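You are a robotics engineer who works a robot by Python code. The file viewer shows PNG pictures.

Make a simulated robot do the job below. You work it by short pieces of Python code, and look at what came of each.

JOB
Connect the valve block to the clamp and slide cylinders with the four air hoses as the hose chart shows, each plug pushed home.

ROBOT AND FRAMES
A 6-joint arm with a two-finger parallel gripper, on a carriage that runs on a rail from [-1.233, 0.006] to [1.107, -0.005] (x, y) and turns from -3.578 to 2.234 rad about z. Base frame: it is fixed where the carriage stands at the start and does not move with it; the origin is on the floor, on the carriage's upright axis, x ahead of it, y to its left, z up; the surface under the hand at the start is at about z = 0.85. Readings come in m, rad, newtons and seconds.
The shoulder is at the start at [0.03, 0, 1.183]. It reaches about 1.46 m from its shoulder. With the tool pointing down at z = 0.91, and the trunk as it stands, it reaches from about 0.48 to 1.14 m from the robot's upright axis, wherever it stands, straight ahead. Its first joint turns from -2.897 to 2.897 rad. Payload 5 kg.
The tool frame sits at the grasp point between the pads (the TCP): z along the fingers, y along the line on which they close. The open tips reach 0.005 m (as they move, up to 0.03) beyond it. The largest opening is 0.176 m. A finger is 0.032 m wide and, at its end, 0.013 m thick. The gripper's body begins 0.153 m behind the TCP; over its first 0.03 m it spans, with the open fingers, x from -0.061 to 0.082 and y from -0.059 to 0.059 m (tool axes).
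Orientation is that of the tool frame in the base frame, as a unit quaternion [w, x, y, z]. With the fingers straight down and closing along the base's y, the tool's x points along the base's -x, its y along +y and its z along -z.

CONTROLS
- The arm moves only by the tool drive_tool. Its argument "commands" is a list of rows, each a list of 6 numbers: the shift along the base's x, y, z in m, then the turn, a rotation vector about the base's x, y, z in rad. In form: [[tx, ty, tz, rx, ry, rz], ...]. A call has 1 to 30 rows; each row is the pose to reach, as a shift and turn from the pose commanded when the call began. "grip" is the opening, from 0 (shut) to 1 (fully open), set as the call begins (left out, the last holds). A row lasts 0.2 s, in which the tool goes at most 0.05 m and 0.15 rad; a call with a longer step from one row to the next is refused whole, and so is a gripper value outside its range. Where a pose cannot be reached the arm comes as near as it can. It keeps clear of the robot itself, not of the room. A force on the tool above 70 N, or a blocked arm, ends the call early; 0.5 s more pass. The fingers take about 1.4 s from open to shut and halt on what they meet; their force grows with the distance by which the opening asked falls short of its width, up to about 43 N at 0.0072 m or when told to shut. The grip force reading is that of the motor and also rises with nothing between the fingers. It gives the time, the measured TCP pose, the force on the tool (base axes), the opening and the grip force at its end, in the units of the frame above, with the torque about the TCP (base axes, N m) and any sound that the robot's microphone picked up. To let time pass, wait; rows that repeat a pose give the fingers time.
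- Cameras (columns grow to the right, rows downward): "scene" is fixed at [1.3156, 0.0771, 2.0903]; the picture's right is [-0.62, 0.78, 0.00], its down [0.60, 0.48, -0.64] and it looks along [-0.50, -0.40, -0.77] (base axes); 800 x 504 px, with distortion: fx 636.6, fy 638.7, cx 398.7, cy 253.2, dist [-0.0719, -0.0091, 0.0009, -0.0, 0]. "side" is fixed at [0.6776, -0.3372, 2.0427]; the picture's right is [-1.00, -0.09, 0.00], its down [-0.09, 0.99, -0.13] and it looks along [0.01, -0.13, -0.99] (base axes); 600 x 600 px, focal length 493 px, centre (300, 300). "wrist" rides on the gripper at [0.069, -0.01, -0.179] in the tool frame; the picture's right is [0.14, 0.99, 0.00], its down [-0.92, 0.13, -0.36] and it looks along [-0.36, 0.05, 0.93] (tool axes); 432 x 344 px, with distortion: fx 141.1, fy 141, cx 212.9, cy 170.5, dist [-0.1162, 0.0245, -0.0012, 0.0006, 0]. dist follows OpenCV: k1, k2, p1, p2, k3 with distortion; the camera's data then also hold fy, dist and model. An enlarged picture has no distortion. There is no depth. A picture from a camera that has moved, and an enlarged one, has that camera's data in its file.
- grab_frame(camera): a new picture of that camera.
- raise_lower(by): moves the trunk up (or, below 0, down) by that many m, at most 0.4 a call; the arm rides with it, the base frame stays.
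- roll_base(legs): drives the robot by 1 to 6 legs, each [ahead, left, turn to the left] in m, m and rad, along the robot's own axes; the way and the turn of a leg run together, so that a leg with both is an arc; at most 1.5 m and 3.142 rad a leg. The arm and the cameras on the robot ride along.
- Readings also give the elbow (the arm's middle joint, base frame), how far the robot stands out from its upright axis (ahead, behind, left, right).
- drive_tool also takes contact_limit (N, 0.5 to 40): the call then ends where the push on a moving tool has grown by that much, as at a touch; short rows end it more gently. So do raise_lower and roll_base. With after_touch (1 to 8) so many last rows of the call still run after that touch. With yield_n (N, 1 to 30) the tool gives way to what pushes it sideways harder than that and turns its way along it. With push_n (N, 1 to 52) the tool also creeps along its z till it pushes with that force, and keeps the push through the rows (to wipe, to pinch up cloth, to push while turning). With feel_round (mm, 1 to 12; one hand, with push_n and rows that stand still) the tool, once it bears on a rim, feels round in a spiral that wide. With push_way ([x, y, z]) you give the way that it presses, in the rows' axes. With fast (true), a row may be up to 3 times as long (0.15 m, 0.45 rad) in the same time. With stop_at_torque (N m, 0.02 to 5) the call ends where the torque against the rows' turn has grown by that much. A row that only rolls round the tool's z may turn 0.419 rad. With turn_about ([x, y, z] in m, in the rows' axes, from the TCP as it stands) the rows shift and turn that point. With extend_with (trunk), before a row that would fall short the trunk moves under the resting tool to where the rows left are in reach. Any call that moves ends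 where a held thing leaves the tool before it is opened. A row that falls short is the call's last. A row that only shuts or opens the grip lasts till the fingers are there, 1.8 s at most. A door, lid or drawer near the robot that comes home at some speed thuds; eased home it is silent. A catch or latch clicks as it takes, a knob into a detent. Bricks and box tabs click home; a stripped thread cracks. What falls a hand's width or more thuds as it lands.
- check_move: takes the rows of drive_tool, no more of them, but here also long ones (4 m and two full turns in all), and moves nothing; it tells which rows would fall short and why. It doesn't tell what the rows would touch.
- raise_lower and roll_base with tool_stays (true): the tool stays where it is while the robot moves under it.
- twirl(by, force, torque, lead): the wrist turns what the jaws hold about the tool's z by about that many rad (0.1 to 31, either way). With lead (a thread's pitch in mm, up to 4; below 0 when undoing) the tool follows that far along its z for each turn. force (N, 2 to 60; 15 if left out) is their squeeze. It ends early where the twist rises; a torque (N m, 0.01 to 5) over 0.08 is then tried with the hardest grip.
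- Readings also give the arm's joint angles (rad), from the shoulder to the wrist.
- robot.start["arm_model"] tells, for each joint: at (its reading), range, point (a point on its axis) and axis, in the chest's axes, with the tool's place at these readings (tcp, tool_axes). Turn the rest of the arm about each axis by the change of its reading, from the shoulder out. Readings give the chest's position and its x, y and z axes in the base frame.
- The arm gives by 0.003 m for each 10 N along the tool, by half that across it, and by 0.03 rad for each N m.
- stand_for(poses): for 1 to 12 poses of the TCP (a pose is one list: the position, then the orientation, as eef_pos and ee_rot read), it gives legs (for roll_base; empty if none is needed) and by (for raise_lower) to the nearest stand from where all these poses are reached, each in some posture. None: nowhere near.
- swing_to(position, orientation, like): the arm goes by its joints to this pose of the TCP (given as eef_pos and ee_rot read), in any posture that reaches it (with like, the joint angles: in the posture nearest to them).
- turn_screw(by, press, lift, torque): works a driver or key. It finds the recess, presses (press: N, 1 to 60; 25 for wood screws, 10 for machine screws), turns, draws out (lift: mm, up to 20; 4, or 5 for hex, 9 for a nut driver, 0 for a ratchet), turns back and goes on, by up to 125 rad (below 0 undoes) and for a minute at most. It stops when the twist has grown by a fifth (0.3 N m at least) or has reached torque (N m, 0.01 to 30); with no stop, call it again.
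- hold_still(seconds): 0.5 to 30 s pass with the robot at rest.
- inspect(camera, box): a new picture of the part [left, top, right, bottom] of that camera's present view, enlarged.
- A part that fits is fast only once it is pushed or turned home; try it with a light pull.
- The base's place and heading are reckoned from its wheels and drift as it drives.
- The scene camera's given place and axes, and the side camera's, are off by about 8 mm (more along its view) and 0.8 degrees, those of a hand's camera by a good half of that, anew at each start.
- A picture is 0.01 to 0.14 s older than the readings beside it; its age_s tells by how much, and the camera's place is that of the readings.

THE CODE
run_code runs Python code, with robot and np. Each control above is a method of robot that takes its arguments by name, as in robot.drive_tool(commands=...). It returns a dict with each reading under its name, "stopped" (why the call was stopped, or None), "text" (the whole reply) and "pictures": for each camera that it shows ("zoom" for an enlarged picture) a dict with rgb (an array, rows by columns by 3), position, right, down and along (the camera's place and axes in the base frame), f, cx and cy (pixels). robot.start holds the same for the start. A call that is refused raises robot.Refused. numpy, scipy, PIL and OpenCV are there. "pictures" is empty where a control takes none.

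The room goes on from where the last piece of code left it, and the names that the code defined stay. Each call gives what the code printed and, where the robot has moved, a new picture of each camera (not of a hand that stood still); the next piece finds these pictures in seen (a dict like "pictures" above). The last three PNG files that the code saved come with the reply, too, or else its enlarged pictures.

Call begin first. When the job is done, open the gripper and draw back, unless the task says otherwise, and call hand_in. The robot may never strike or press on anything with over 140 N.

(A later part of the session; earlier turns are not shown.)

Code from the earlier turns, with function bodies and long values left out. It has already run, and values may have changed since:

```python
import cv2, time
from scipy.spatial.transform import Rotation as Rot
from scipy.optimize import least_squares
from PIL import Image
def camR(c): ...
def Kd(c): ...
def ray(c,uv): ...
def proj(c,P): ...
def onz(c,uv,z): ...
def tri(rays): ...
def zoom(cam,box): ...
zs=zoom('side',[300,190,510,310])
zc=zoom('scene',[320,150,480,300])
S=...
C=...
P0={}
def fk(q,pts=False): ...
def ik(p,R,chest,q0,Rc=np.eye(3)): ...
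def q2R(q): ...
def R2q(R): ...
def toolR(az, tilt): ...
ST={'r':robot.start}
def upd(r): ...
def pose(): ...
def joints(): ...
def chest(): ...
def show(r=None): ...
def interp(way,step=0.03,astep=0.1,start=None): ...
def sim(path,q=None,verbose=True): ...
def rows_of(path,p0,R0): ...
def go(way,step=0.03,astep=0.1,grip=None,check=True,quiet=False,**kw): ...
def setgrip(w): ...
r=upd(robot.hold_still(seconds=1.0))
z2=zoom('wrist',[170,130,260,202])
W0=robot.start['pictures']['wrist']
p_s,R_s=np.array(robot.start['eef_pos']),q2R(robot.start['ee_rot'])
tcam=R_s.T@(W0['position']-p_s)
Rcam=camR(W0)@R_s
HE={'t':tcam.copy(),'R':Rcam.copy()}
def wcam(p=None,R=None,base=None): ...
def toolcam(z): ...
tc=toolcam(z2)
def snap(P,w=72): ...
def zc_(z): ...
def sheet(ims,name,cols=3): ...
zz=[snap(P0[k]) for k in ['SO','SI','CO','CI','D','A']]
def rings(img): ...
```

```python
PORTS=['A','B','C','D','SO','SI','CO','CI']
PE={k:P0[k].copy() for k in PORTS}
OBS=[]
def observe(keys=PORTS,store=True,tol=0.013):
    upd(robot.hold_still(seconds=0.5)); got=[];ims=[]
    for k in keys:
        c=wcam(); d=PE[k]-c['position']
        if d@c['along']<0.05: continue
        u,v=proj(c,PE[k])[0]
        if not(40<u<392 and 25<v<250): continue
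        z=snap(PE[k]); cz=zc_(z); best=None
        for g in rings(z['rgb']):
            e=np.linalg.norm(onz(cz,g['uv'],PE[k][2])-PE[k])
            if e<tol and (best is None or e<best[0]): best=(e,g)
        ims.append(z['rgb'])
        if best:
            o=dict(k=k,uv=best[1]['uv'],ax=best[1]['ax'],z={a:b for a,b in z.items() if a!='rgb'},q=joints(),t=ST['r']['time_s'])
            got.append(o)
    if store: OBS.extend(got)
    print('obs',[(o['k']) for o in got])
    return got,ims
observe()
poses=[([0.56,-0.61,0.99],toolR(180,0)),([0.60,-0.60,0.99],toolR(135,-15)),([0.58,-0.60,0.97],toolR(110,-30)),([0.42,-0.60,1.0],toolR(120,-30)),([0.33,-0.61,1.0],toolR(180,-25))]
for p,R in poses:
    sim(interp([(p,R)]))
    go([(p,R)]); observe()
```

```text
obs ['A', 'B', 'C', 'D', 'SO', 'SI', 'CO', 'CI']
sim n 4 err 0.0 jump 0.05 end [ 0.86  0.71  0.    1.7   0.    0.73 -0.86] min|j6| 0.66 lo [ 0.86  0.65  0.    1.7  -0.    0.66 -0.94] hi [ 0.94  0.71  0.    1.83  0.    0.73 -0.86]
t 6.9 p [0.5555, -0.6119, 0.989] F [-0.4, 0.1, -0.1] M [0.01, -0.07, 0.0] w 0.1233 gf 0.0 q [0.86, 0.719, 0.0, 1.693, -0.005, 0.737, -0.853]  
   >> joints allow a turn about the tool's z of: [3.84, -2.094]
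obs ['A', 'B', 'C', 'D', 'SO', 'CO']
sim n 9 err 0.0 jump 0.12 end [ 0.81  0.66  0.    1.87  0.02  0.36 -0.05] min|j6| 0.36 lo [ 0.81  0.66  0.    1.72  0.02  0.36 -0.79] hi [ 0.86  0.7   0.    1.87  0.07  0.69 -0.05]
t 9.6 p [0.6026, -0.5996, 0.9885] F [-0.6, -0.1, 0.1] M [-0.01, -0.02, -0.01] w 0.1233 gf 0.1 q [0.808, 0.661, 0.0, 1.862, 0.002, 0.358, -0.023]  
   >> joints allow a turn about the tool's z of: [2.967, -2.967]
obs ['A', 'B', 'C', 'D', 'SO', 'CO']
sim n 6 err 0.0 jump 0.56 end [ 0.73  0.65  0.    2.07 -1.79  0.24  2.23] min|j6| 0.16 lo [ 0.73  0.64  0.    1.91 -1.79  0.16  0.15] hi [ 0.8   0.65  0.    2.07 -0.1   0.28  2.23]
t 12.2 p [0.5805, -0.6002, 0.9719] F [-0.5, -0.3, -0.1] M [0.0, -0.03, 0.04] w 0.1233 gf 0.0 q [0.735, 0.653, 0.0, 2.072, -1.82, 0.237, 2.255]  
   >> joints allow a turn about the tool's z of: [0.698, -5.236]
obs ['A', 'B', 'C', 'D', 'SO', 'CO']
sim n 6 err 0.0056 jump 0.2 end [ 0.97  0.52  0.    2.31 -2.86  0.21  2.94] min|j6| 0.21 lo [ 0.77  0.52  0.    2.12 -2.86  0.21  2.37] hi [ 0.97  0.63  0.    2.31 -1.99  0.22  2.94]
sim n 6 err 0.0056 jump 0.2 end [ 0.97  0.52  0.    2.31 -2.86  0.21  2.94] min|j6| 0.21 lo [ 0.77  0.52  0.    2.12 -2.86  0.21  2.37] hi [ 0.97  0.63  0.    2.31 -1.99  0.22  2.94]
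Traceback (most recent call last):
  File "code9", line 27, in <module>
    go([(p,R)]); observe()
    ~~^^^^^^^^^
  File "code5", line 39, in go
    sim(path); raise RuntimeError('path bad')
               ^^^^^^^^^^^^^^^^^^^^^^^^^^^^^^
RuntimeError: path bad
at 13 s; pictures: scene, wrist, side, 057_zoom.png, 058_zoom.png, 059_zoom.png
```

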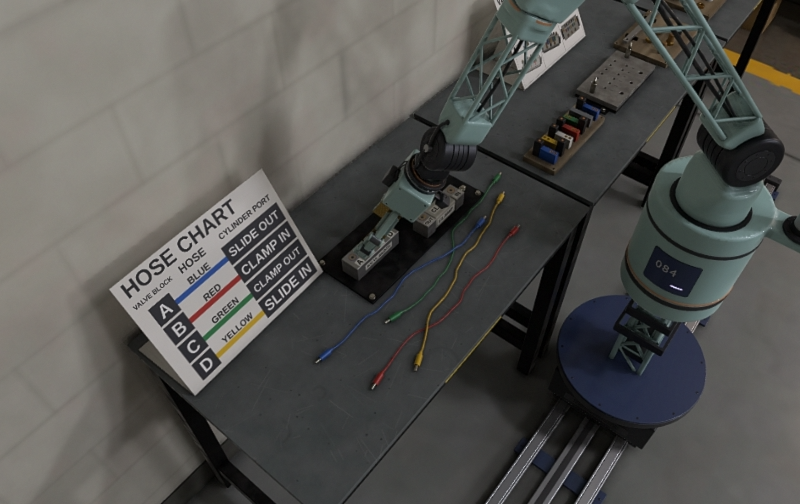

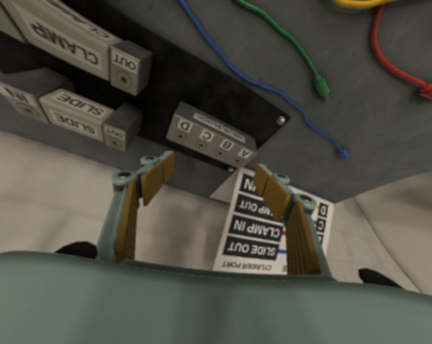

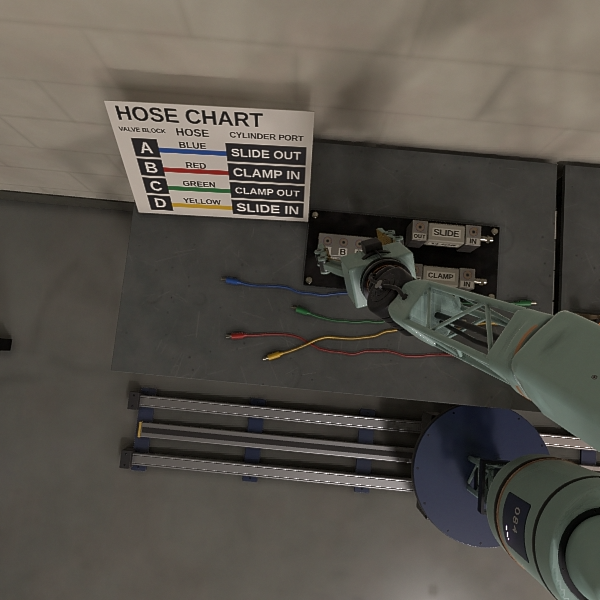

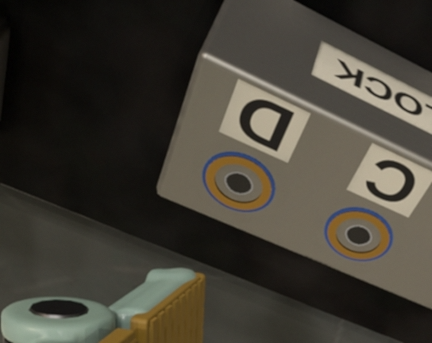

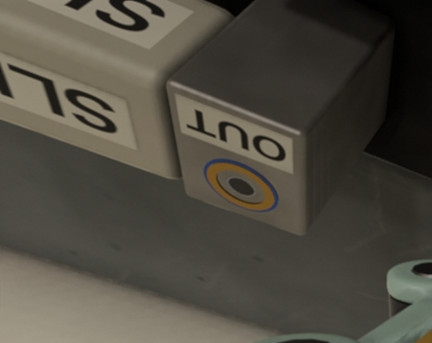

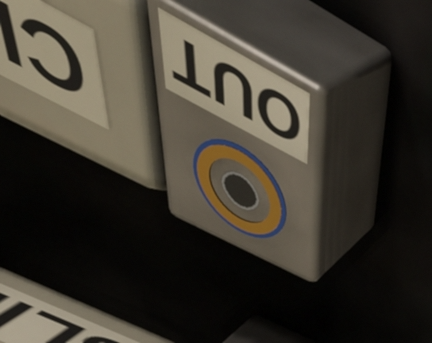

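```python
go([([0.60,-0.60,0.99],toolR(135,-15)),([0.5,-0.60,1.01],toolR(180,0))])
poses=[([0.33,-0.61,1.0],toolR(180,-25)),([0.33,-0.61,0.99],toolR(180,10)),([0.40,-0.61,1.0],toolR(200,35)),([0.36,-0.62,1.01],toolR(255,-10)),([0.52,-0.61,1.0],toolR(255,-10)),([0.45,-0.61,1.01],toolR(130,10))]
for p,R in poses:
    try:
        go([(p,R)],quiet=True); observe()
    except RuntimeError as e: print(e)
def bundle(obs,src='pic',verbose=True):
    ts=sorted(set(o['t'] for o in obs))
    def cam(o,x,dp=None):
        z=o['z']
        if src=='pic': pos=np.array(z['position']);M=camR(z)
        else: pos=z['p']+z['R']@tcam; M=Rcam@z['R'].T
        u,s,vt=np.linalg.svd(M);M=u@vt
        pos=pos+M.T@x[:3]; M=Rot.from_rotvec(x[3:6]).as_matrix()@M
        return pos,M
    def f(x):
        out=[]
        for o in obs:
            pos,M=cam(o,x); i=PORTS.index(o['k']); Q=M@(x[6+3*i:9+3*i]-pos); z=o['z']
            out+=list((np.array([z['f']*Q[0]/Q[2]+z['cx'],z['f']*Q[1]/Q[2]+z['cy']])-o['uv']-0.5)/z['f']*Q[2]*1000)
        return np.r_[out,x[:3]/0.004*0.3,x[3:6]/0.008*0.3]
    s=least_squares(f,np.r_[np.zeros(6),np.concatenate([PE[k] for k in PORTS])],x_scale=0.001)
    res=s.fun[:-6].reshape(-1,2)
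    if verbose:
        print(src,'rms mm',np.sqrt((res**2).mean()),'he',s.x[:6])
        for i,k in enumerate(PORTS): print('  ',k,s.x[6+3*i:9+3*i])
        for t in ts:
            m=[o['t']==t for o in obs]; print('   t',t,res[m].mean(0).round(2),res[m].std(0).round(2))
    return s.x
xa=bundle(OBS,'pic'); xb=bundle(OBS,'read')
seen_t=set()
for o in OBS:
    if o['t'] in seen_t: continue
    seen_t.add(o['t']); z=o['z']; print(o['t'],z['R'].T@(z['position']-z['p']), Rot.from_matrix((camR(z)@z['R'])@Rcam.T).as_rotvec())
```

```text
t 16.5 p [0.4979, -0.6004, 1.0091] F [0.4, 0.8, 0.0] M [0.06, -0.05, 0.02] w 0.1233 gf 0.2 q [0.909, 0.642, 0.0, 1.806, 0.007, 0.686, -0.909]  
   >> joints allow a turn about the tool's z of: [3.84, -2.094]
obs ['D', 'SO', 'SI', 'CO', 'CI']
obs ['D', 'SO', 'SI', 'CO', 'CI']
obs ['D', 'SO', 'SI', 'CO', 'CI']
obs ['A', 'B', 'C', 'SO', 'SI', 'CO', 'CI']
obs ['A', 'B', 'C', 'D', 'SO', 'SI', 'CO', 'CI']
obs ['A', 'B', 'C', 'D', 'SO', 'SI', 'CO', 'CI']
pic rms mm 0.36565891353639235 he [-0.0028 -0.0032 -0.0016 -0.0041  0.0007  0.0074]
   A [ 0.6356 -0.6215  0.9041]
   B [ 0.5975 -0.6214  0.9041]
   C [ 0.5594 -0.6213  0.9042]
   D [ 0.5212 -0.6213  0.9038]
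   SO [ 0.4247 -0.6682  0.9285]
   SI [ 0.3006 -0.6678  0.9287]
   CO [ 0.4249 -0.5708  0.9023]
   CI [ 0.3007 -0.5705  0.9024]
   t 5.7 [-0.58 -0.04] [0.1  0.21]
   t 7.4 [-0.12  0.36] [0.23 0.4 ]
   t 10.1 [-0.   -0.04] [0.05 0.2 ]
   t 12.7 [-0.17 -0.11] [0.06 0.1 ]
   t 18.7 [0.47 0.12] [0.2  0.12]
   t 20.9 [0.15 0.41] [0.1  0.07]
   t 23.1 [-0.29 -0.13] [0.24 0.21]
   t 26.6 [ 0.26 -0.14] [0.49 0.21]
   t 28.7 [0.1  0.17] [0.43 0.17]
   t 34.2 [ 0.26 -0.43] [0.29 0.24]
read rms mm 0.41736589992647427 he [-0.0003 -0.0021 -0.0002 -0.0033  0.0024  0.0061]
   A [ 0.636  -0.6209  0.9052]
   B [ 0.5981 -0.6207  0.9053]
   C [ 0.5601 -0.6206  0.9052]
   D [ 0.5221 -0.6204  0.9055]
   SO [ 0.4261 -0.6669  0.9295]
   SI [ 0.3024 -0.6666  0.9294]
   CO [ 0.4265 -0.5701  0.9035]
   CI [ 0.3027 -0.5696  0.9031]
   t 5.7 [-0.42  0.22] [0.11 0.16]
   t 7.4 [-0.86 -0.23] [0.11 0.09]
   t 10.1 [-0.08  0.3 ] [0.16 0.06]
   t 12.7 [ 0.52 -0.21] [0.14 0.09]
   t 18.7 [ 0.13 -0.39] [0.16 0.11]
   t 20.9 [-0.18  0.15] [0.17 0.32]
   t 23.1 [-0.14  0.14] [0.27 0.09]
   t 26.6 [-0.18  0.16] [0.08 0.11]
   t 28.7 [0.66 0.39] [0.15 0.13]
   t 34.2 [ 0.35 -0.59] [0.09 0.28]
5.7 [ 0.07   -0.0101 -0.1801] [ 0.0001  0.     -0.0002]
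7.4 [ 0.0709 -0.0111 -0.1806] [ 0.0028  0.0005 -0.0021]
10.1 [ 0.0686 -0.0106 -0.1804] [ 0.0004 -0.0019 -0.0009]
12.7 [ 0.0687 -0.0098 -0.1789] [-0.0007 -0.0001 -0.0022]
18.7 [ 0.0703 -0.0102 -0.1784] [-0.0011  0.002   0.001 ]
20.9 [ 0.0713 -0.0107 -0.1793] [ 0.0013  0.0008 -0.001 ]
23.1 [ 0.0699 -0.0094 -0.1791] [0.0001 0.0011 0.0008]
26.6 [ 0.0691 -0.0092 -0.1795] [-0.0008 -0.0013 -0.0026]
28.7 [ 0.0698 -0.008  -0.1784] [ 0.001  -0.0002 -0.0017]
34.2 [ 0.0683 -0.0112 -0.1799] [-0.0023 -0.0009  0.001 ]
at 34 s; pictures: scene, wrist, side, 113_zoom.png, 114_zoom.png, 115_zoom.png
```

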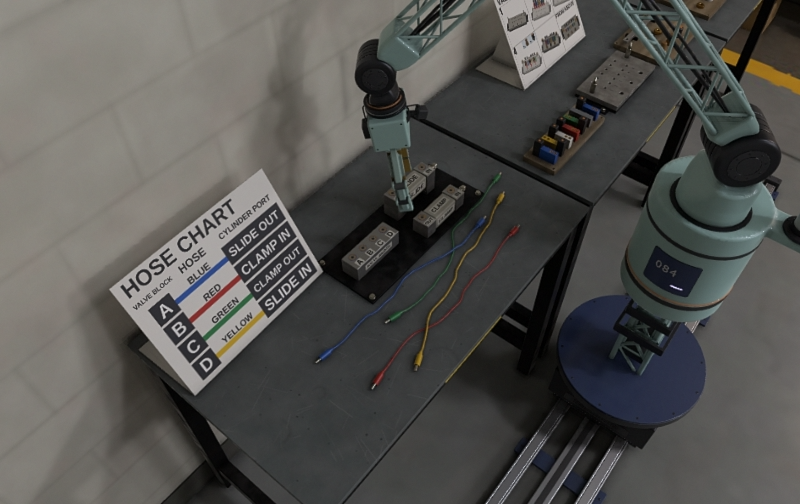

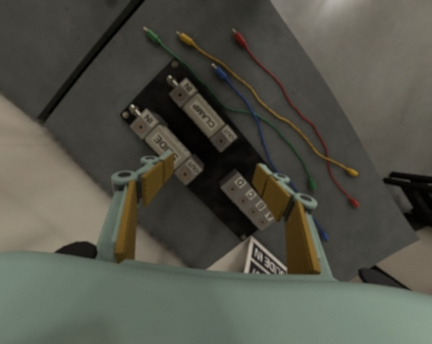

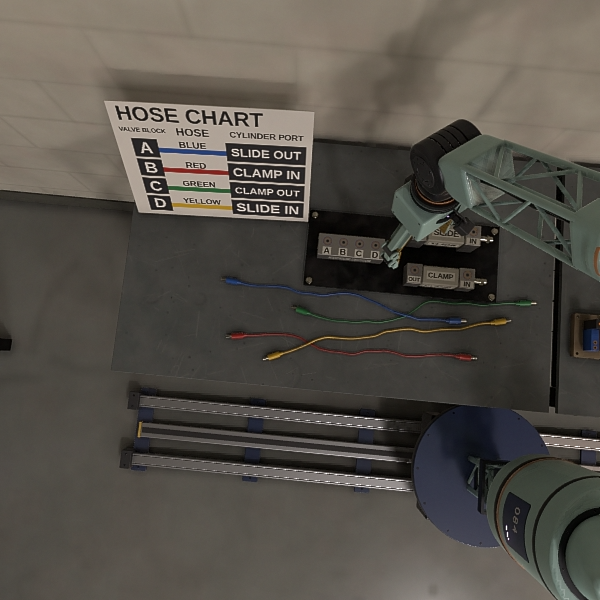

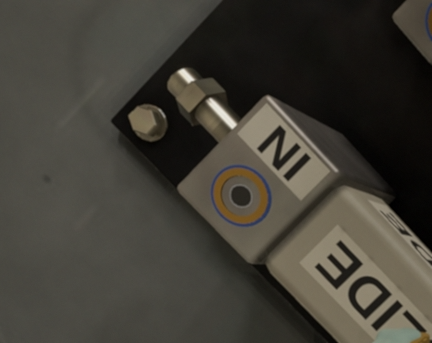

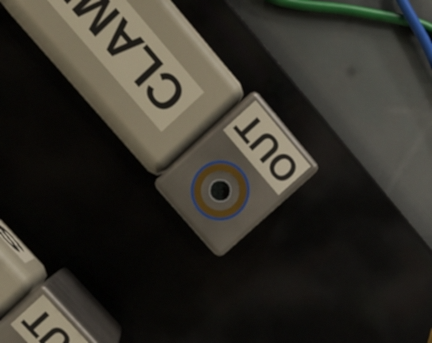

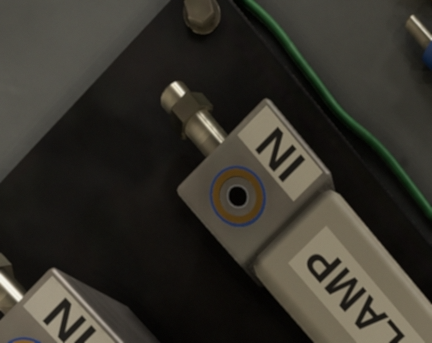

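```python
def orth(M):
    u,s,vt=np.linalg.svd(M);return u@vt
firsts={}
for o in OBS: firsts.setdefault(o['t'],o['z'])
TN=np.mean([z['R'].T@(z['position']-z['p']) for z in firsts.values()],0)
RN=orth(np.mean([camR(z)@z['R'] for z in firsts.values()],0))
print(TN,RN)
def fuse(z):
    R2=orth(camR(z)).T@RN; p2=np.array(z['position'])-R2@TN
    return 0.5*(p2+z['p']),orth(R2+z['R'])
ts=sorted(firsts)
def f(x):
    out=[]; t=TN+x[:3]; M0=Rot.from_rotvec(x[3:6]).as_matrix()@RN
    for o in OBS:
        z=o['z'];p,R=fuse(z); j=ts.index(o['t']); d=x[30+6*j:36+6*j]
        p=p+d[:3];R=Rot.from_rotvec(d[3:]).as_matrix()@R
        i=PORTS.index(o['k']); Q=M0@R.T@(x[6+3*i:9+3*i]-p-R@t)
        out+=list((np.array([z['f']*Q[0]/Q[2]+z['cx'],z['f']*Q[1]/Q[2]+z['cy']])-o['uv']-0.5)/0.3)
    d=x[30:].reshape(-1,6)
    return np.r_[out,x[:3]/0.004,x[3:6]/0.008,(d[:,:3]/0.0004).ravel(),(d[:,3:]/0.001).ravel()]
s=least_squares(f,np.r_[np.zeros(6),xa[6:],np.zeros(6*len(ts))],x_scale=0.001)
print('px rms',np.sqrt((s.fun[:2*len(OBS)]**2).mean())*0.3,s.x[:6]); print(s.x[30:].reshape(-1,6))
HE['t']=TN+s.x[:3]; HE['R']=Rot.from_rotvec(s.x[3:6]).as_matrix()@RN
for i,k in enumerate(PORTS): PE[k]=s.x[6+3*i:9+3*i].copy(); print(k,PE[k])
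print('sd',np.sqrt(np.diag(np.linalg.inv(s.jac.T@s.jac)))[:9])
def zc_(z):
    p,R=fuse(z); c=wcam(p,R,z); c['cx']-=0.5; c['cy']-=0.5; return c
# clear the view, then calibrate fixed cameras
go([([0.25,-0.47,1.08],toolR(180,0))],grip=0.2)
```

```text
[ 0.0697 -0.01   -0.1795] [[ 0.1374  0.9905  0.0007]
 [-0.923   0.1283 -0.3628]
 [-0.3595  0.0493  0.9319]]
px rms 0.11529091689912743 [ 0.0029 -0.0024  0.0001 -0.002   0.0029  0.0069]
[[ 0.     -0.0004  0.0001 -0.     -0.0005  0.0003]
 [ 0.0002 -0.0005 -0.0004 -0.0002  0.0001  0.    ]
 [-0.     -0.0001  0.     -0.0002  0.0006  0.0009]
 [-0.     -0.     -0.0002  0.0002 -0.0006 -0.    ]
 [-0.      0.0004 -0.0002  0.0005 -0.     -0.0005]
 [ 0.0001  0.0002  0.0005 -0.0001 -0.0004 -0.0007]
 [ 0.0001 -0.0001 -0.0003 -0.0001  0.0001  0.0011]
 [-0.0001 -0.0001  0.0005 -0.0002 -0.0004 -0.0001]
 [-0.0001  0.0001  0.0006  0.      0.0007 -0.0002]
 [-0.0001  0.0007 -0.0006  0.0002 -0.0001 -0.    ]]
A [ 0.6357 -0.6212  0.9051]
B [ 0.5977 -0.621   0.9051]
C [ 0.5598 -0.6209  0.905 ]
D [ 0.5217 -0.6208  0.905 ]
SO [ 0.4255 -0.6674  0.929 ]
SI [ 0.3016 -0.6669  0.9291]
CO [ 0.4259 -0.5703  0.903 ]
CI [ 0.3019 -0.5699  0.903 ]
sd [0.0003 0.0003 0.0005 0.0008 0.0008 0.0011 0.0003 0.0003 0.0005]
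t 36.4 p [0.2473, -0.4687, 1.0792] F [0.0, -0.5, -0.1] M [0.17, 0.04, -0.05] w 0.0349 gf 0.1 q [1.136, 0.297, 0.0, 2.302, 0.003, 0.534, -1.138]  
   >> joints allow a turn about the tool's z of: [4.014, -1.745]
at 36 s; pictures: scene, wrist, side
```

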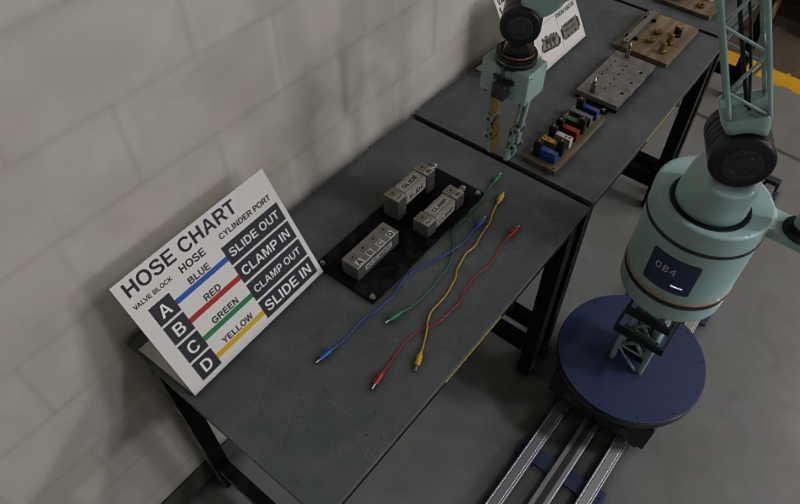

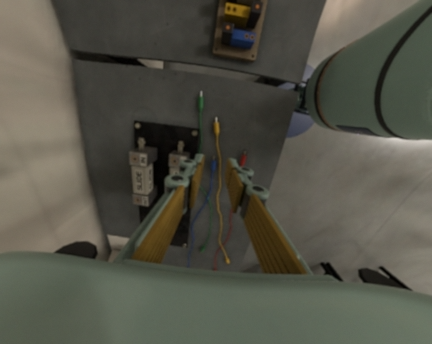

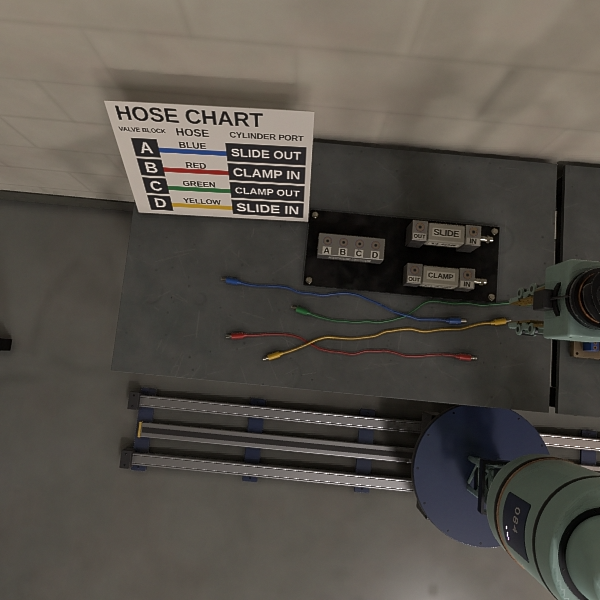

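```python
FC={n:{k:v for k,v in robot.start['pictures'][n].items() if k!='rgb'} for n in('side','scene')}
FC0={n:dict(FC[n]) for n in FC}
def fsnap(n,P,w=None):
    Wd,H=(600,600) if n=='side' else (800,504); w=w or Wd/6; h=w*H/Wd
    u,v=proj(FC[n],P)[0]
    l=int(round(np.clip(u-w/2,0,Wd-w)));t=int(round(np.clip(v-h/2,0,H-h)))
    z=zoom(n,[l,t,l+int(np.ceil(w)),t+int(np.ceil(h))]); z['n']=n; return z
def fc_(z):
    c={k:v for k,v in z.items() if k!='rgb'}
    for k in('position','right','down','along'): c[k]=FC[z['n']][k]
    c['cx']-=0.5;c['cy']-=0.5; return c
FO={}
for n,zr,T in(('side',zs,S),('scene',zc,C)):
    FO[n]=[]
    for k in PORTS:
        o,v=ray(zr,T[k]); Pn=o+v*1.3
        z=fsnap(n,Pn); uv=proj(z,Pn)[0]
        g=[g for g in rings(z['rgb']) if np.linalg.norm(g['uv']-uv)<12]
        if g: FO[n].append((k,z,g[0]['uv']))
    def f(x):
        pos=np.array(FC0[n]['position'])+x[:3]; M=Rot.from_rotvec(x[3:]).as_matrix()@orth(camR(FC0[n])); out=[]
        for k,z,uv in FO[n]:
            Q=M@(PE[k]-pos); out+=list((np.array([z['f']*Q[0]/Q[2]+z['cx'],z['f']*Q[1]/Q[2]+z['cy']])-uv-0.5)/0.4)
        return np.r_[out,x[:3]/0.008,x[3:]/0.012]
    s=least_squares(f,np.zeros(6),x_scale=0.001); print(n,[k for k,_,_ in FO[n]],s.x,(s.fun[:-6]*0.4).round(1))
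    M=Rot.from_rotvec(s.x[3:]).as_matrix()@orth(camR(FC0[n]))
    FC[n].update(position=np.array(FC0[n]['position'])+s.x[:3],right=M[0],down=M[1],along=M[2])
Pb=np.array([0.845,-0.51,0.856])
za=fsnap('side',Pb); zb=fsnap('scene',Pb)
sheet([za['rgb'],zb['rgb']],'s.png')
```

```text
side ['A', 'B', 'C', 'D', 'SO', 'SI', 'CO', 'CI'] [ 0.      0.0016  0.0002  0.0074 -0.0021 -0.0004] [ 0.2 -0.1 -0.   0.  -0.1  0.1 -0.1 -0.   0.  -0.1 -0.1 -0.1 -0.   0.2  0.1  0. ]
scene ['A', 'B', 'C', 'D', 'SO', 'SI', 'CO', 'CI'] [ 0.0052  0.0025 -0.0038 -0.0041  0.0068 -0.002 ] [ 0.  -0.2  0.1 -0.1  0.1  0.  -0.2  0.3 -0.   0.   0.1 -0.2 -0.1  0.2 -0.  -0. ]
at 36 s; pictures: s.png
```

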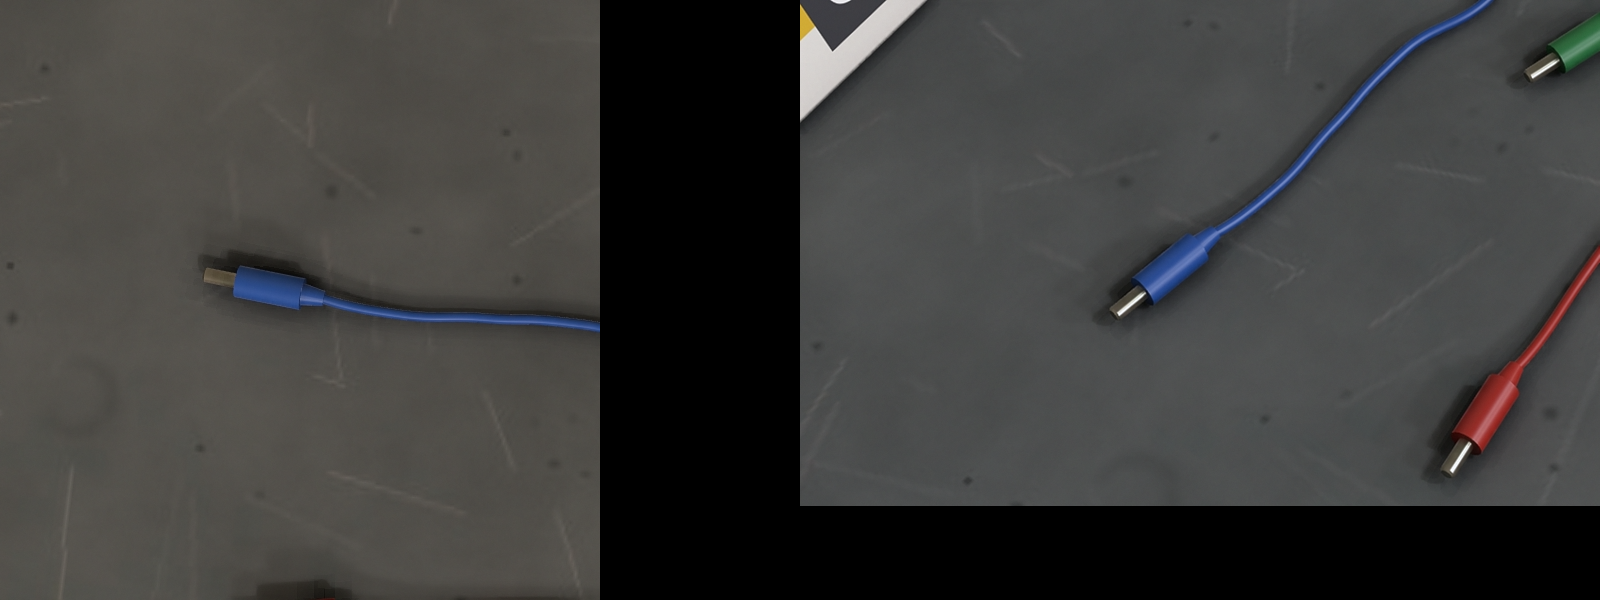

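```python
ca,cb=fc_(za),fc_(zb)
for n,a,b in[('tip',(205,275),(315,314)),('front',(236,282),(343,293)),('rear',(302,294),(397,247)),('boot',(324,298),(418,233))]:
    print(n,tri([ray(ca,a),ray(cb,b)]))
print('dia',np.linalg.norm(onz(ca,(240,266),0.857)-onz(ca,(234,298),0.857)),np.linalg.norm(onz(ca,(222,270),0.857)-onz(ca,(219,285),0.857)))
HUE={'blue':(110,14),'red':(0,8),'green':(68,16),'yellow':(22,7)}
def cmask(img,col):
    h=cv2.cvtColor(cv2.GaussianBlur(img,(0,0),0.6),cv2.COLOR_RGB2HSV).astype(float)
    dh=np.abs((h[...,0]-HUE[col][0]+90)%180-90)
    return np.clip((h[...,1]-75)/50,0,1)*(dh<HUE[col][1])*(h[...,2]>22)
PL=dict(L=0.026,r=0.0065,tl=0.012,tr=0.003)
def circ(c,u,r,n=24):
    a=np.cross(u,[0.3,0.5,0.81]);a/=np.linalg.norm(a);b=np.cross(u,a);t=np.linspace(0,2*np.pi,n,endpoint=False)
    return c+r*(np.outer(np.cos(t),a)+np.outer(np.sin(t),b))
def hull(c,P): return cv2.convexHull(proj(c,P).astype(np.float32))[:,0]
def plug_polys(cam,c,u):
    L,r=PL['L'],PL['r']
    return [hull(cam,np.r_[circ(c+u*L/2,u,r),circ(c-u*L/2,u,r)]),hull(cam,np.r_[circ(c-u*L/2,u,0.0042),circ(c-u*(L/2+0.009),u,0.0028)]),hull(cam,np.r_[circ(c+u*L/2,u,PL['tr']),circ(c+u*(L/2+PL['tl']),u,PL['tr'])])]
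def camof(z): return fc_(z) if 'n' in z else zc_(z)
def overlay(z,c,u,half=90,sc=2,extra=()):
    cam=camof(z); uv=proj(cam,c+u*0.005)[0]; M=np.array([[sc,0,-(uv[0]-half)*sc],[0,sc,-(uv[1]-half)*sc]],float)
    im=cv2.warpAffine(z['rgb'],M,(2*half*sc,2*half*sc),flags=cv2.INTER_CUBIC)
    for pl in plug_polys(cam,c,u):
        cv2.polylines(im,[np.round((pl*sc+M[:,2])*16).astype(np.int32)],True,(255,255,255),1,cv2.LINE_AA,4)
    for P in extra:
        q=proj(cam,P)[0]*sc+M[:,2]; cv2.drawMarker(im,(int(round(q[0])),int(round(q[1]))),(255,0,255),cv2.MARKER_CROSS,9,1)
    return im
def sdf(poly,X):
    a=poly;b=np.roll(poly,-1,0);e=b-a;l=np.linalg.norm(e,axis=1);k=l>1e-6;a=a[k];e=e[k]/l[k,None]
    n=np.c_[e[:,1],-e[:,0]]
    if ((poly.mean(0)-a)*n).sum(1).mean()>0: n=-n
    return (X@n.T-(a*n).sum(1)).max(1)
def udir(az,el): return np.array([np.cos(el)*np.cos(az),np.cos(el)*np.sin(az),np.sin(el)])
def fitplug(zs_,col,c,az,zc=None):
    data=[]
    for z in zs_:
        cam=camof(z); m=cmask(z['rgb'],col); uv=proj(cam,c)[0]; rad=0.026*cam['f']/((c-cam['position'])@cam['along'])
        yy,xx=np.indices(m.shape); k=(xx-uv[0])**2+(yy-uv[1])**2<rad**2
        data.append((cam,np.c_[xx[k],yy[k]].astype(float),m[k]))
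    def f(x,soft):
        u=udir(x[3],x[4]);out=[]
        for cam,X,m in data:
            b,bo,t=plug_polys(cam,x[:3],u); hs=hull(cam,np.r_[circ(x[:3]-u*0.02,u,0.002,8),circ(x[:3]-u*0.03,u,0.002,8)])
            d=np.minimum(np.minimum(sdf(b,X),sdf(bo,X)),sdf(hs,X)); w=1/(1+np.exp(np.clip(-sdf(t,X)/soft,-30,30)))
            out.append((1/(1+np.exp(np.clip(d/soft,-30,30)))-m)*w)
        out.append([x[4]/0.02]+([(x[2]-zc)/0.0001] if zc else []))
        return np.concatenate(out)
    x=np.r_[c,az,0]
    for soft in(3,0.8): x=least_squares(f,x,args=(soft,),x_scale=[.001]*3+[.05]*2,diff_step=None,jac=lambda x,soft:np.array([(f(x+d,soft)-f(x-d,soft))/(2*d.sum()) for d in np.diag([5e-5]*3+[3e-3]*2)]).T,max_nfev=15).x
    return x[:3],udir(x[3],x[4]),x[3]
c,u,az=fitplug([za,zb],'blue',np.array([0.859,-0.514,0.857]),-0.1); print(c,u,np.degrees(az))
sheet([overlay(za,c,u,sc=3),overlay(zb,c,u,sc=3)],'s.png')
```

```text
tip (array([ 0.8842, -0.5154,  0.8567]), [2.4151021063202224e-05, 2.415102106301943e-05])
front (array([ 0.8713, -0.5136,  0.8567]), [0.00014046016401971314, 0.00014046016401996156])
rear (array([ 0.8441, -0.5112,  0.8567]), [5.914536722078124e-05, 5.9145367220886746e-05])
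boot (array([ 0.8348, -0.5099,  0.8562]), [0.0006695269150768966, 0.0006695269150765723])
dia 0.013332398781612978 0.00626406434357865
[ 0.8573 -0.5125  0.8569] [ 0.9935 -0.1136 -0.0045] -6.523393815420154
at 36 s; pictures: s.png
```

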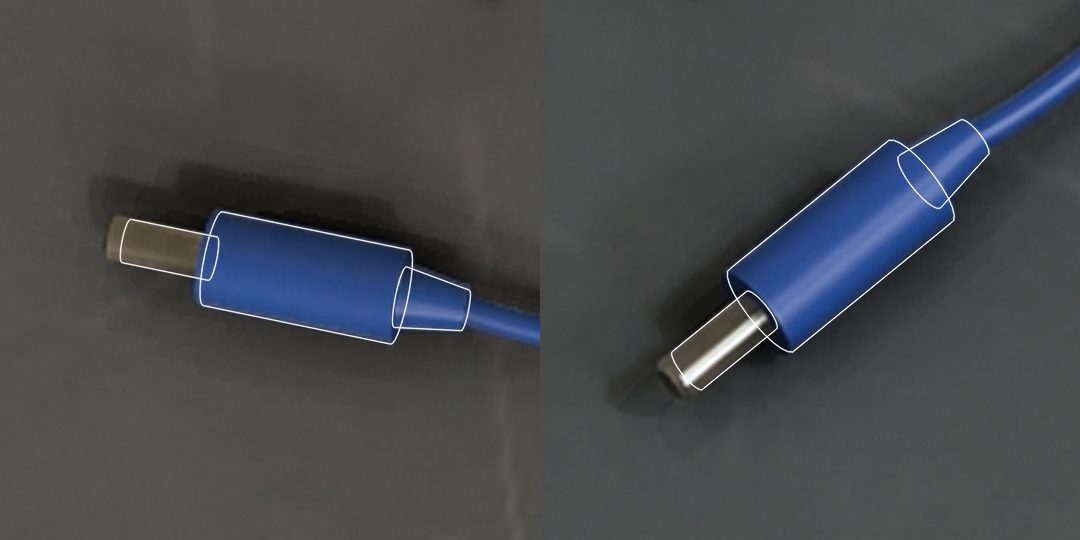

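```python
PL.update(L=0.0265,tl=0.014,tr=0.0032)
def findplug(col,Pg,az,views=('side','scene'),zc=None,wr=False):
    zs_=[fsnap(n,Pg) for n in views]
    if wr: zs_.append(snap(Pg))
    # centre on the thickest colour blob in the first view
    z=zs_[0]; m=(cmask(z['rgb'],col)>0.5).astype(np.uint8); dt=cv2.distanceTransform(m,cv2.DIST_L2,5); uv=proj(camof(z),Pg)[0]
    yy,xx=np.indices(m.shape); dt=dt*((xx-uv[0])**2+(yy-uv[1])**2<110**2); k=dt>0.7*dt.max()
    c0=onz(camof(z),(xx[k].mean(),yy[k].mean()),Pg[2])
    c,u,az=fitplug(zs_,col,c0,np.radians(az),zc)
    print(col,c,u,'az',round(np.degrees(az),1))
    return c,np.degrees(az),[overlay(z,c,u) for z in zs_]
PLUG={};ims=[]
for n,col,Pg,az in[('y1','yellow',[0.738,-0.342],12),('g1','green',[0.683,-0.459],-12),('r1','red',[0.832,-0.381],8)]:
    c,a,im=findplug(col,np.array(Pg+[0.857]),az); PLUG[n]=(c,a); ims+=im
sheet(ims,'s.png',cols=4)
TILT=63
c,a=PLUG['y1']
way=[([0.55,-0.42,1.08],toolR(100,0)),([0.68,-0.38,1.05],toolR(a,0)),(c+[0,0,0.10],toolR(a,TILT))]
sim(interp(way))
go(way,grip=0.024/0.176)
```

```text
yellow [ 0.7384 -0.3415  0.8572] [ 0.9295  0.3648 -0.0543] az 21.4
green [ 0.6813 -0.4555  0.8565] [ 0.9685 -0.2489  0.005 ] az -14.4
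red [ 0.8302 -0.3814  0.857 ] [ 0.9898  0.1422 -0.0079] az 8.2
sim n 39 err 0.0 jump 0.3 end [0.81 0.86 0.   2.16 1.9  1.06 0.12] min|j6| 0.48 lo [ 0.53  0.3   0.    1.8  -0.    0.48 -1.  ] hi [1.1  0.86 0.   2.29 1.9  1.06 2.24]
t 45.2 p [0.7394, -0.3438, 0.9571] F [-1.0, -0.4, 0.7] M [-0.06, 0.01, -0.04] w 0.0238 gf 0.1 q [0.806, 0.867, 0.0, 2.154, 1.899, 1.059, 0.127]  
   >> joints allow a turn about the tool's z of: [2.793, -3.142]
at 45 s; pictures: scene, wrist, side, s.png
```

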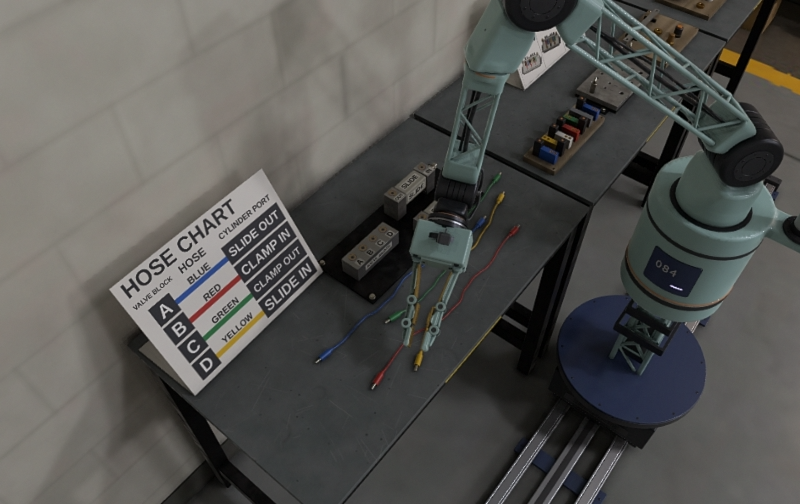

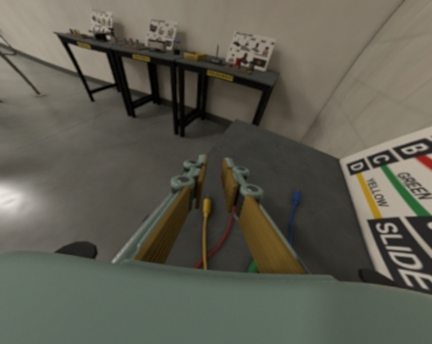

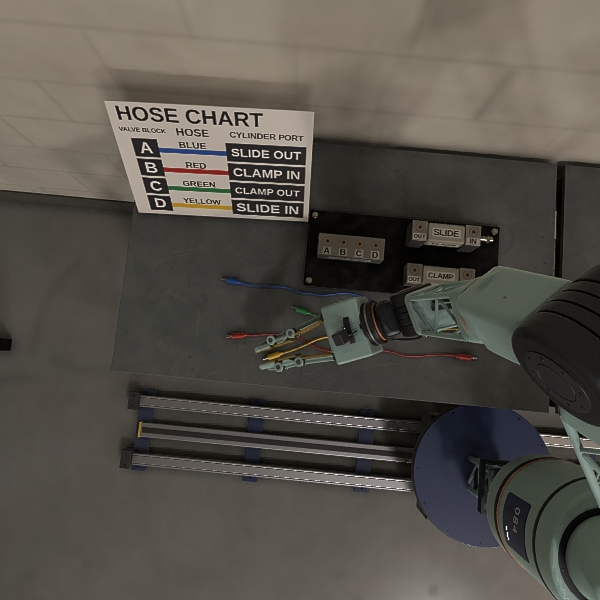

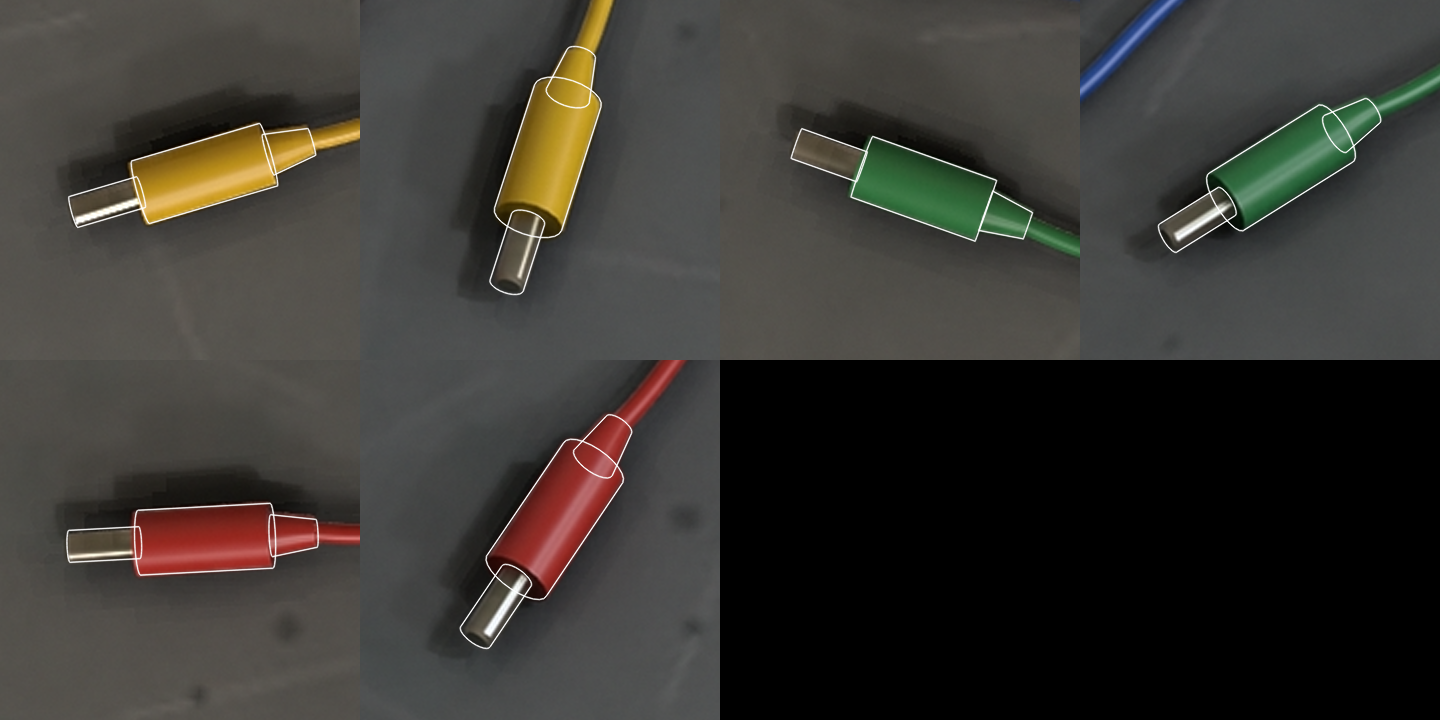

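```python
def crop(z,P,half=100,sc=2,marks=(),lines=()):
    cam=camof(z); uv=proj(cam,P)[0]; M=np.array([[sc,0,-(uv[0]-half)*sc],[0,sc,-(uv[1]-half)*sc]],float)
    im=cv2.warpAffine(z['rgb'],M,(int(2*half*sc),int(2*half*sc)),flags=cv2.INTER_CUBIC)
    for Q in marks:
        q=proj(cam,Q)[0]*sc+M[:,2]; cv2.drawMarker(im,(int(round(q[0])),int(round(q[1]))),(255,0,255),cv2.MARKER_CROSS,9,1)
    for L in lines:
        q=proj(cam,L)*sc+M[:,2]; cv2.polylines(im,[np.round(q*16).astype(np.int32)],False,(0,255,255),1,cv2.LINE_AA,4)
    return im
def tp():
    z=snap(pose()[0]); return fuse(z)
ims=[]
for w in(0.024,0.013):
    setgrip(w); p,R=tp(); w=ST['r']['width']
    T=lambda v:p+R@np.array(v)
    L=[np.array([T([-.016,s*w/2,-0.02]),T([-.016,s*w/2,0.0135]),T([.016,s*w/2,0.0135]),T([.016,s*w/2,-0.02])]) for s in(-1,1)]
    for z in(fsnap('side',p),fsnap('scene',p),snap(p)):
        ims.append(crop(z,p,110,2,lines=L))
sheet(ims,'s.png')
```

```text
t 45.7 p [0.7382, -0.3425, 0.9555] F [0.4, 1.2, 0.2] M [-0.05, 0.0, -0.02] w 0.0238 gf 0.0 q [0.808, 0.869, 0.0, 2.154, 1.899, 1.061, 0.127]  
   >> mean force: [0.07, -0.06, -0.43]
   >> joints allow a turn about the tool's z of: [2.793, -3.142]
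t 46.7 p [0.7382, -0.3426, 0.9555] F [-0.3, -0.3, 0.1] M [-0.01, 0.01, 0.01] w 0.0127 gf 0.1 q [0.808, 0.869, 0.0, 2.154, 1.899, 1.061, 0.127]  
   >> mean force: [-0.01, 0.14, -0.13]
   >> joints allow a turn about the tool's z of: [2.793, -3.142]
at 47 s; pictures: scene, wrist, side, s.png
```

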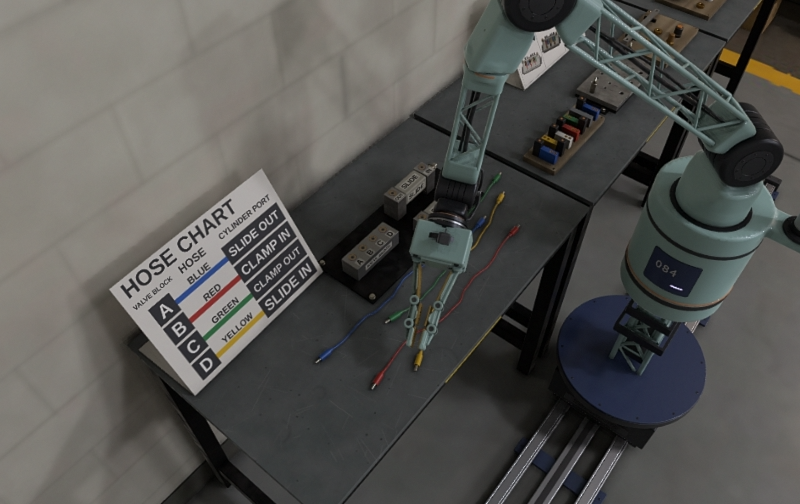

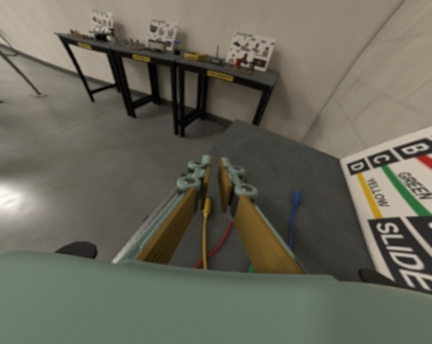

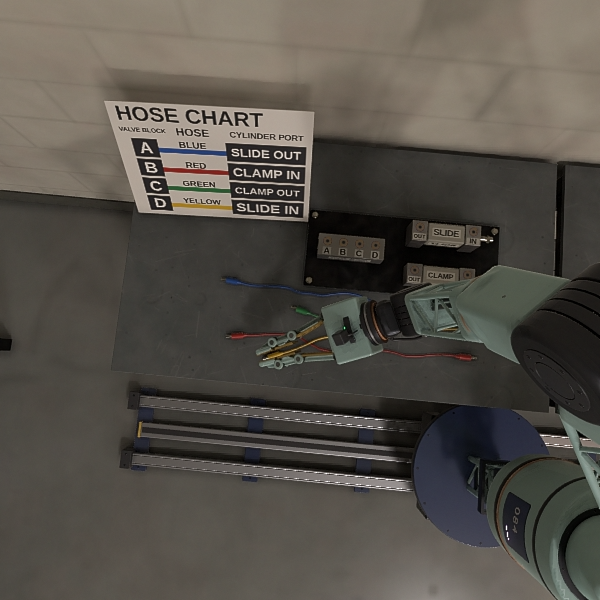

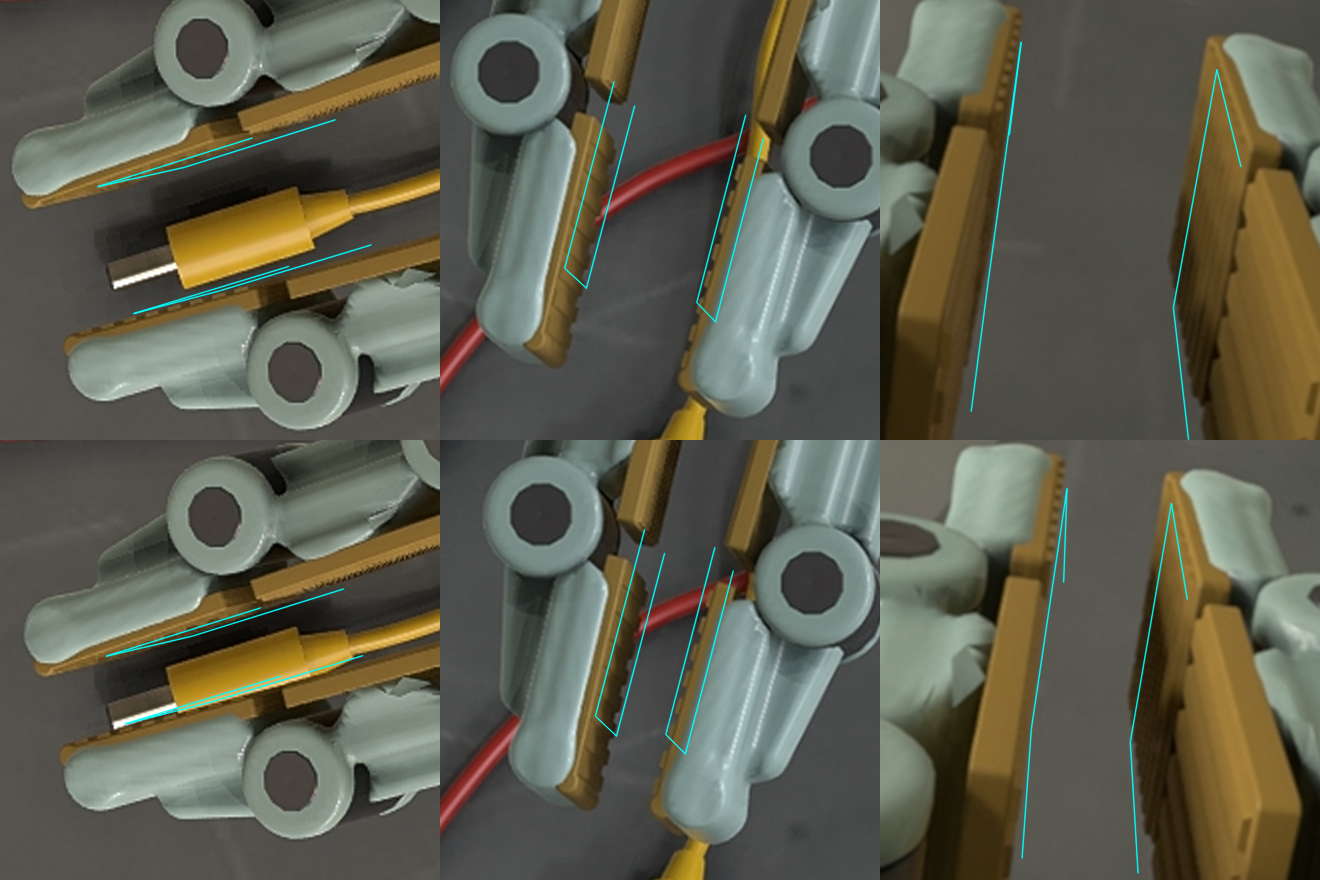

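```python
p,R=tp()
zS,zC,zW=fsnap('side',p),fsnap('scene',p),snap(p)
def cray(z,P,uv,half=110,sc=2):
    cam=camof(z); return ray(cam,proj(cam,P)[0]-half+np.array(uv)/sc)
for a,b,c_ in[((38,235),(157,365),(292,32)),((63,313),(217,372),(183,15))]:
    P,e=tri([cray(zS,p,a),cray(zC,p,b),cray(zW,p,c_)]); print(R.T@(P-p),e)
def rect(z,p,R,y,xr=(-0.035,0.035),zr=(-0.04,0.06),res=0.00016,lines=()):
    xs=np.arange(xr[0],xr[1],res);zs_=np.arange(zr[0],zr[1],res);X,Z=np.meshgrid(xs,zs_)
    P=p+np.c_[X.ravel(),np.full(X.size,y),Z.ravel()]@R.T; cam=camof(z); Q=(P-cam['position'])@camR(cam).T
    u=(cam['f']*Q[:,0]/Q[:,2]+cam['cx']).reshape(X.shape).astype(np.float32);v=(cam['f']*Q[:,1]/Q[:,2]+cam['cy']).reshape(X.shape).astype(np.float32)
    im=cv2.remap(z['rgb'],u,v,cv2.INTER_CUBIC); im=np.clip(im*1.4,0,255).astype(np.uint8)
    for gx in np.arange(-0.03,0.031,0.01):
        for gz in np.arange(-0.04,0.061,0.01):
            cv2.drawMarker(im,(int(round((gx-xr[0])/res)),int(round((gz-zr[0])/res))),(255,0,255) if abs(gx)+abs(gz)<1e-6 else (0,255,255),cv2.MARKER_CROSS,5,1)
    for L in lines:
        q=np.c_[(L[:,0]-xr[0])/res,(L[:,1]-zr[0])/res]; cv2.polylines(im,[np.round(q*16).astype(np.int32)],True,(255,255,255),1,cv2.LINE_AA,4)
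    return im
Rv=Rot.from_rotvec(np.radians(40)*toolR(21,TILT)[:,2]).as_matrix()@toolR(21,TILT)
way=[([0.738,-0.342,1.0],toolR(21,TILT)),([0.738,-0.342,1.0],Rv)]
sim(interp(way)); go(way,grip=0.045/0.176); upd(robot.hold_still(seconds=0.5))
p,R=tp(); w=ST['r']['width']
zS,zC=fsnap('side',p),fsnap('scene',p)
print(R.T@(FC['side']['position']-p),R.T@(FC['scene']['position']-p))
sheet([rect(z,p,R,-np.sign((R.T@(camof(z)['position']-p))[1])*w/2) for z in(zS,zC)]+[zS['rgb']],'s.png')
```

```text
[0.0155 0.0054 0.0283] [0.001350082443828785, 0.003238273406607507, 0.0019063604137494448]
[ 0.0164 -0.0079  0.0271] [0.0004696688670294596, 0.0005993750031458011, 0.0008978679340249983]
sim n 9 err 0.0 jump 0.1 end [0.81 0.79 0.   2.17 1.88 1.04 0.89] min|j6| 1.04 lo [0.81 0.79 0.   2.16 1.88 1.04 0.16] hi [0.81 0.83 0.   2.17 1.89 1.05 0.89]
t 49.0 p [0.7372, -0.3414, 1.0013] F [-0.5, -0.4, 0.3] M [0.01, 0.02, -0.06] w 0.0451 gf 0.0 q [0.805, 0.789, 0.0, 2.173, 1.878, 1.035, 0.888]  
   >> joints allow a turn about the tool's z of: [2.094, -3.84]
[ 0.6772 -0.5978 -0.5214] [ 0.8682 -0.9626  0.1254]
at 49 s; pictures: scene, wrist, side, s.png
```

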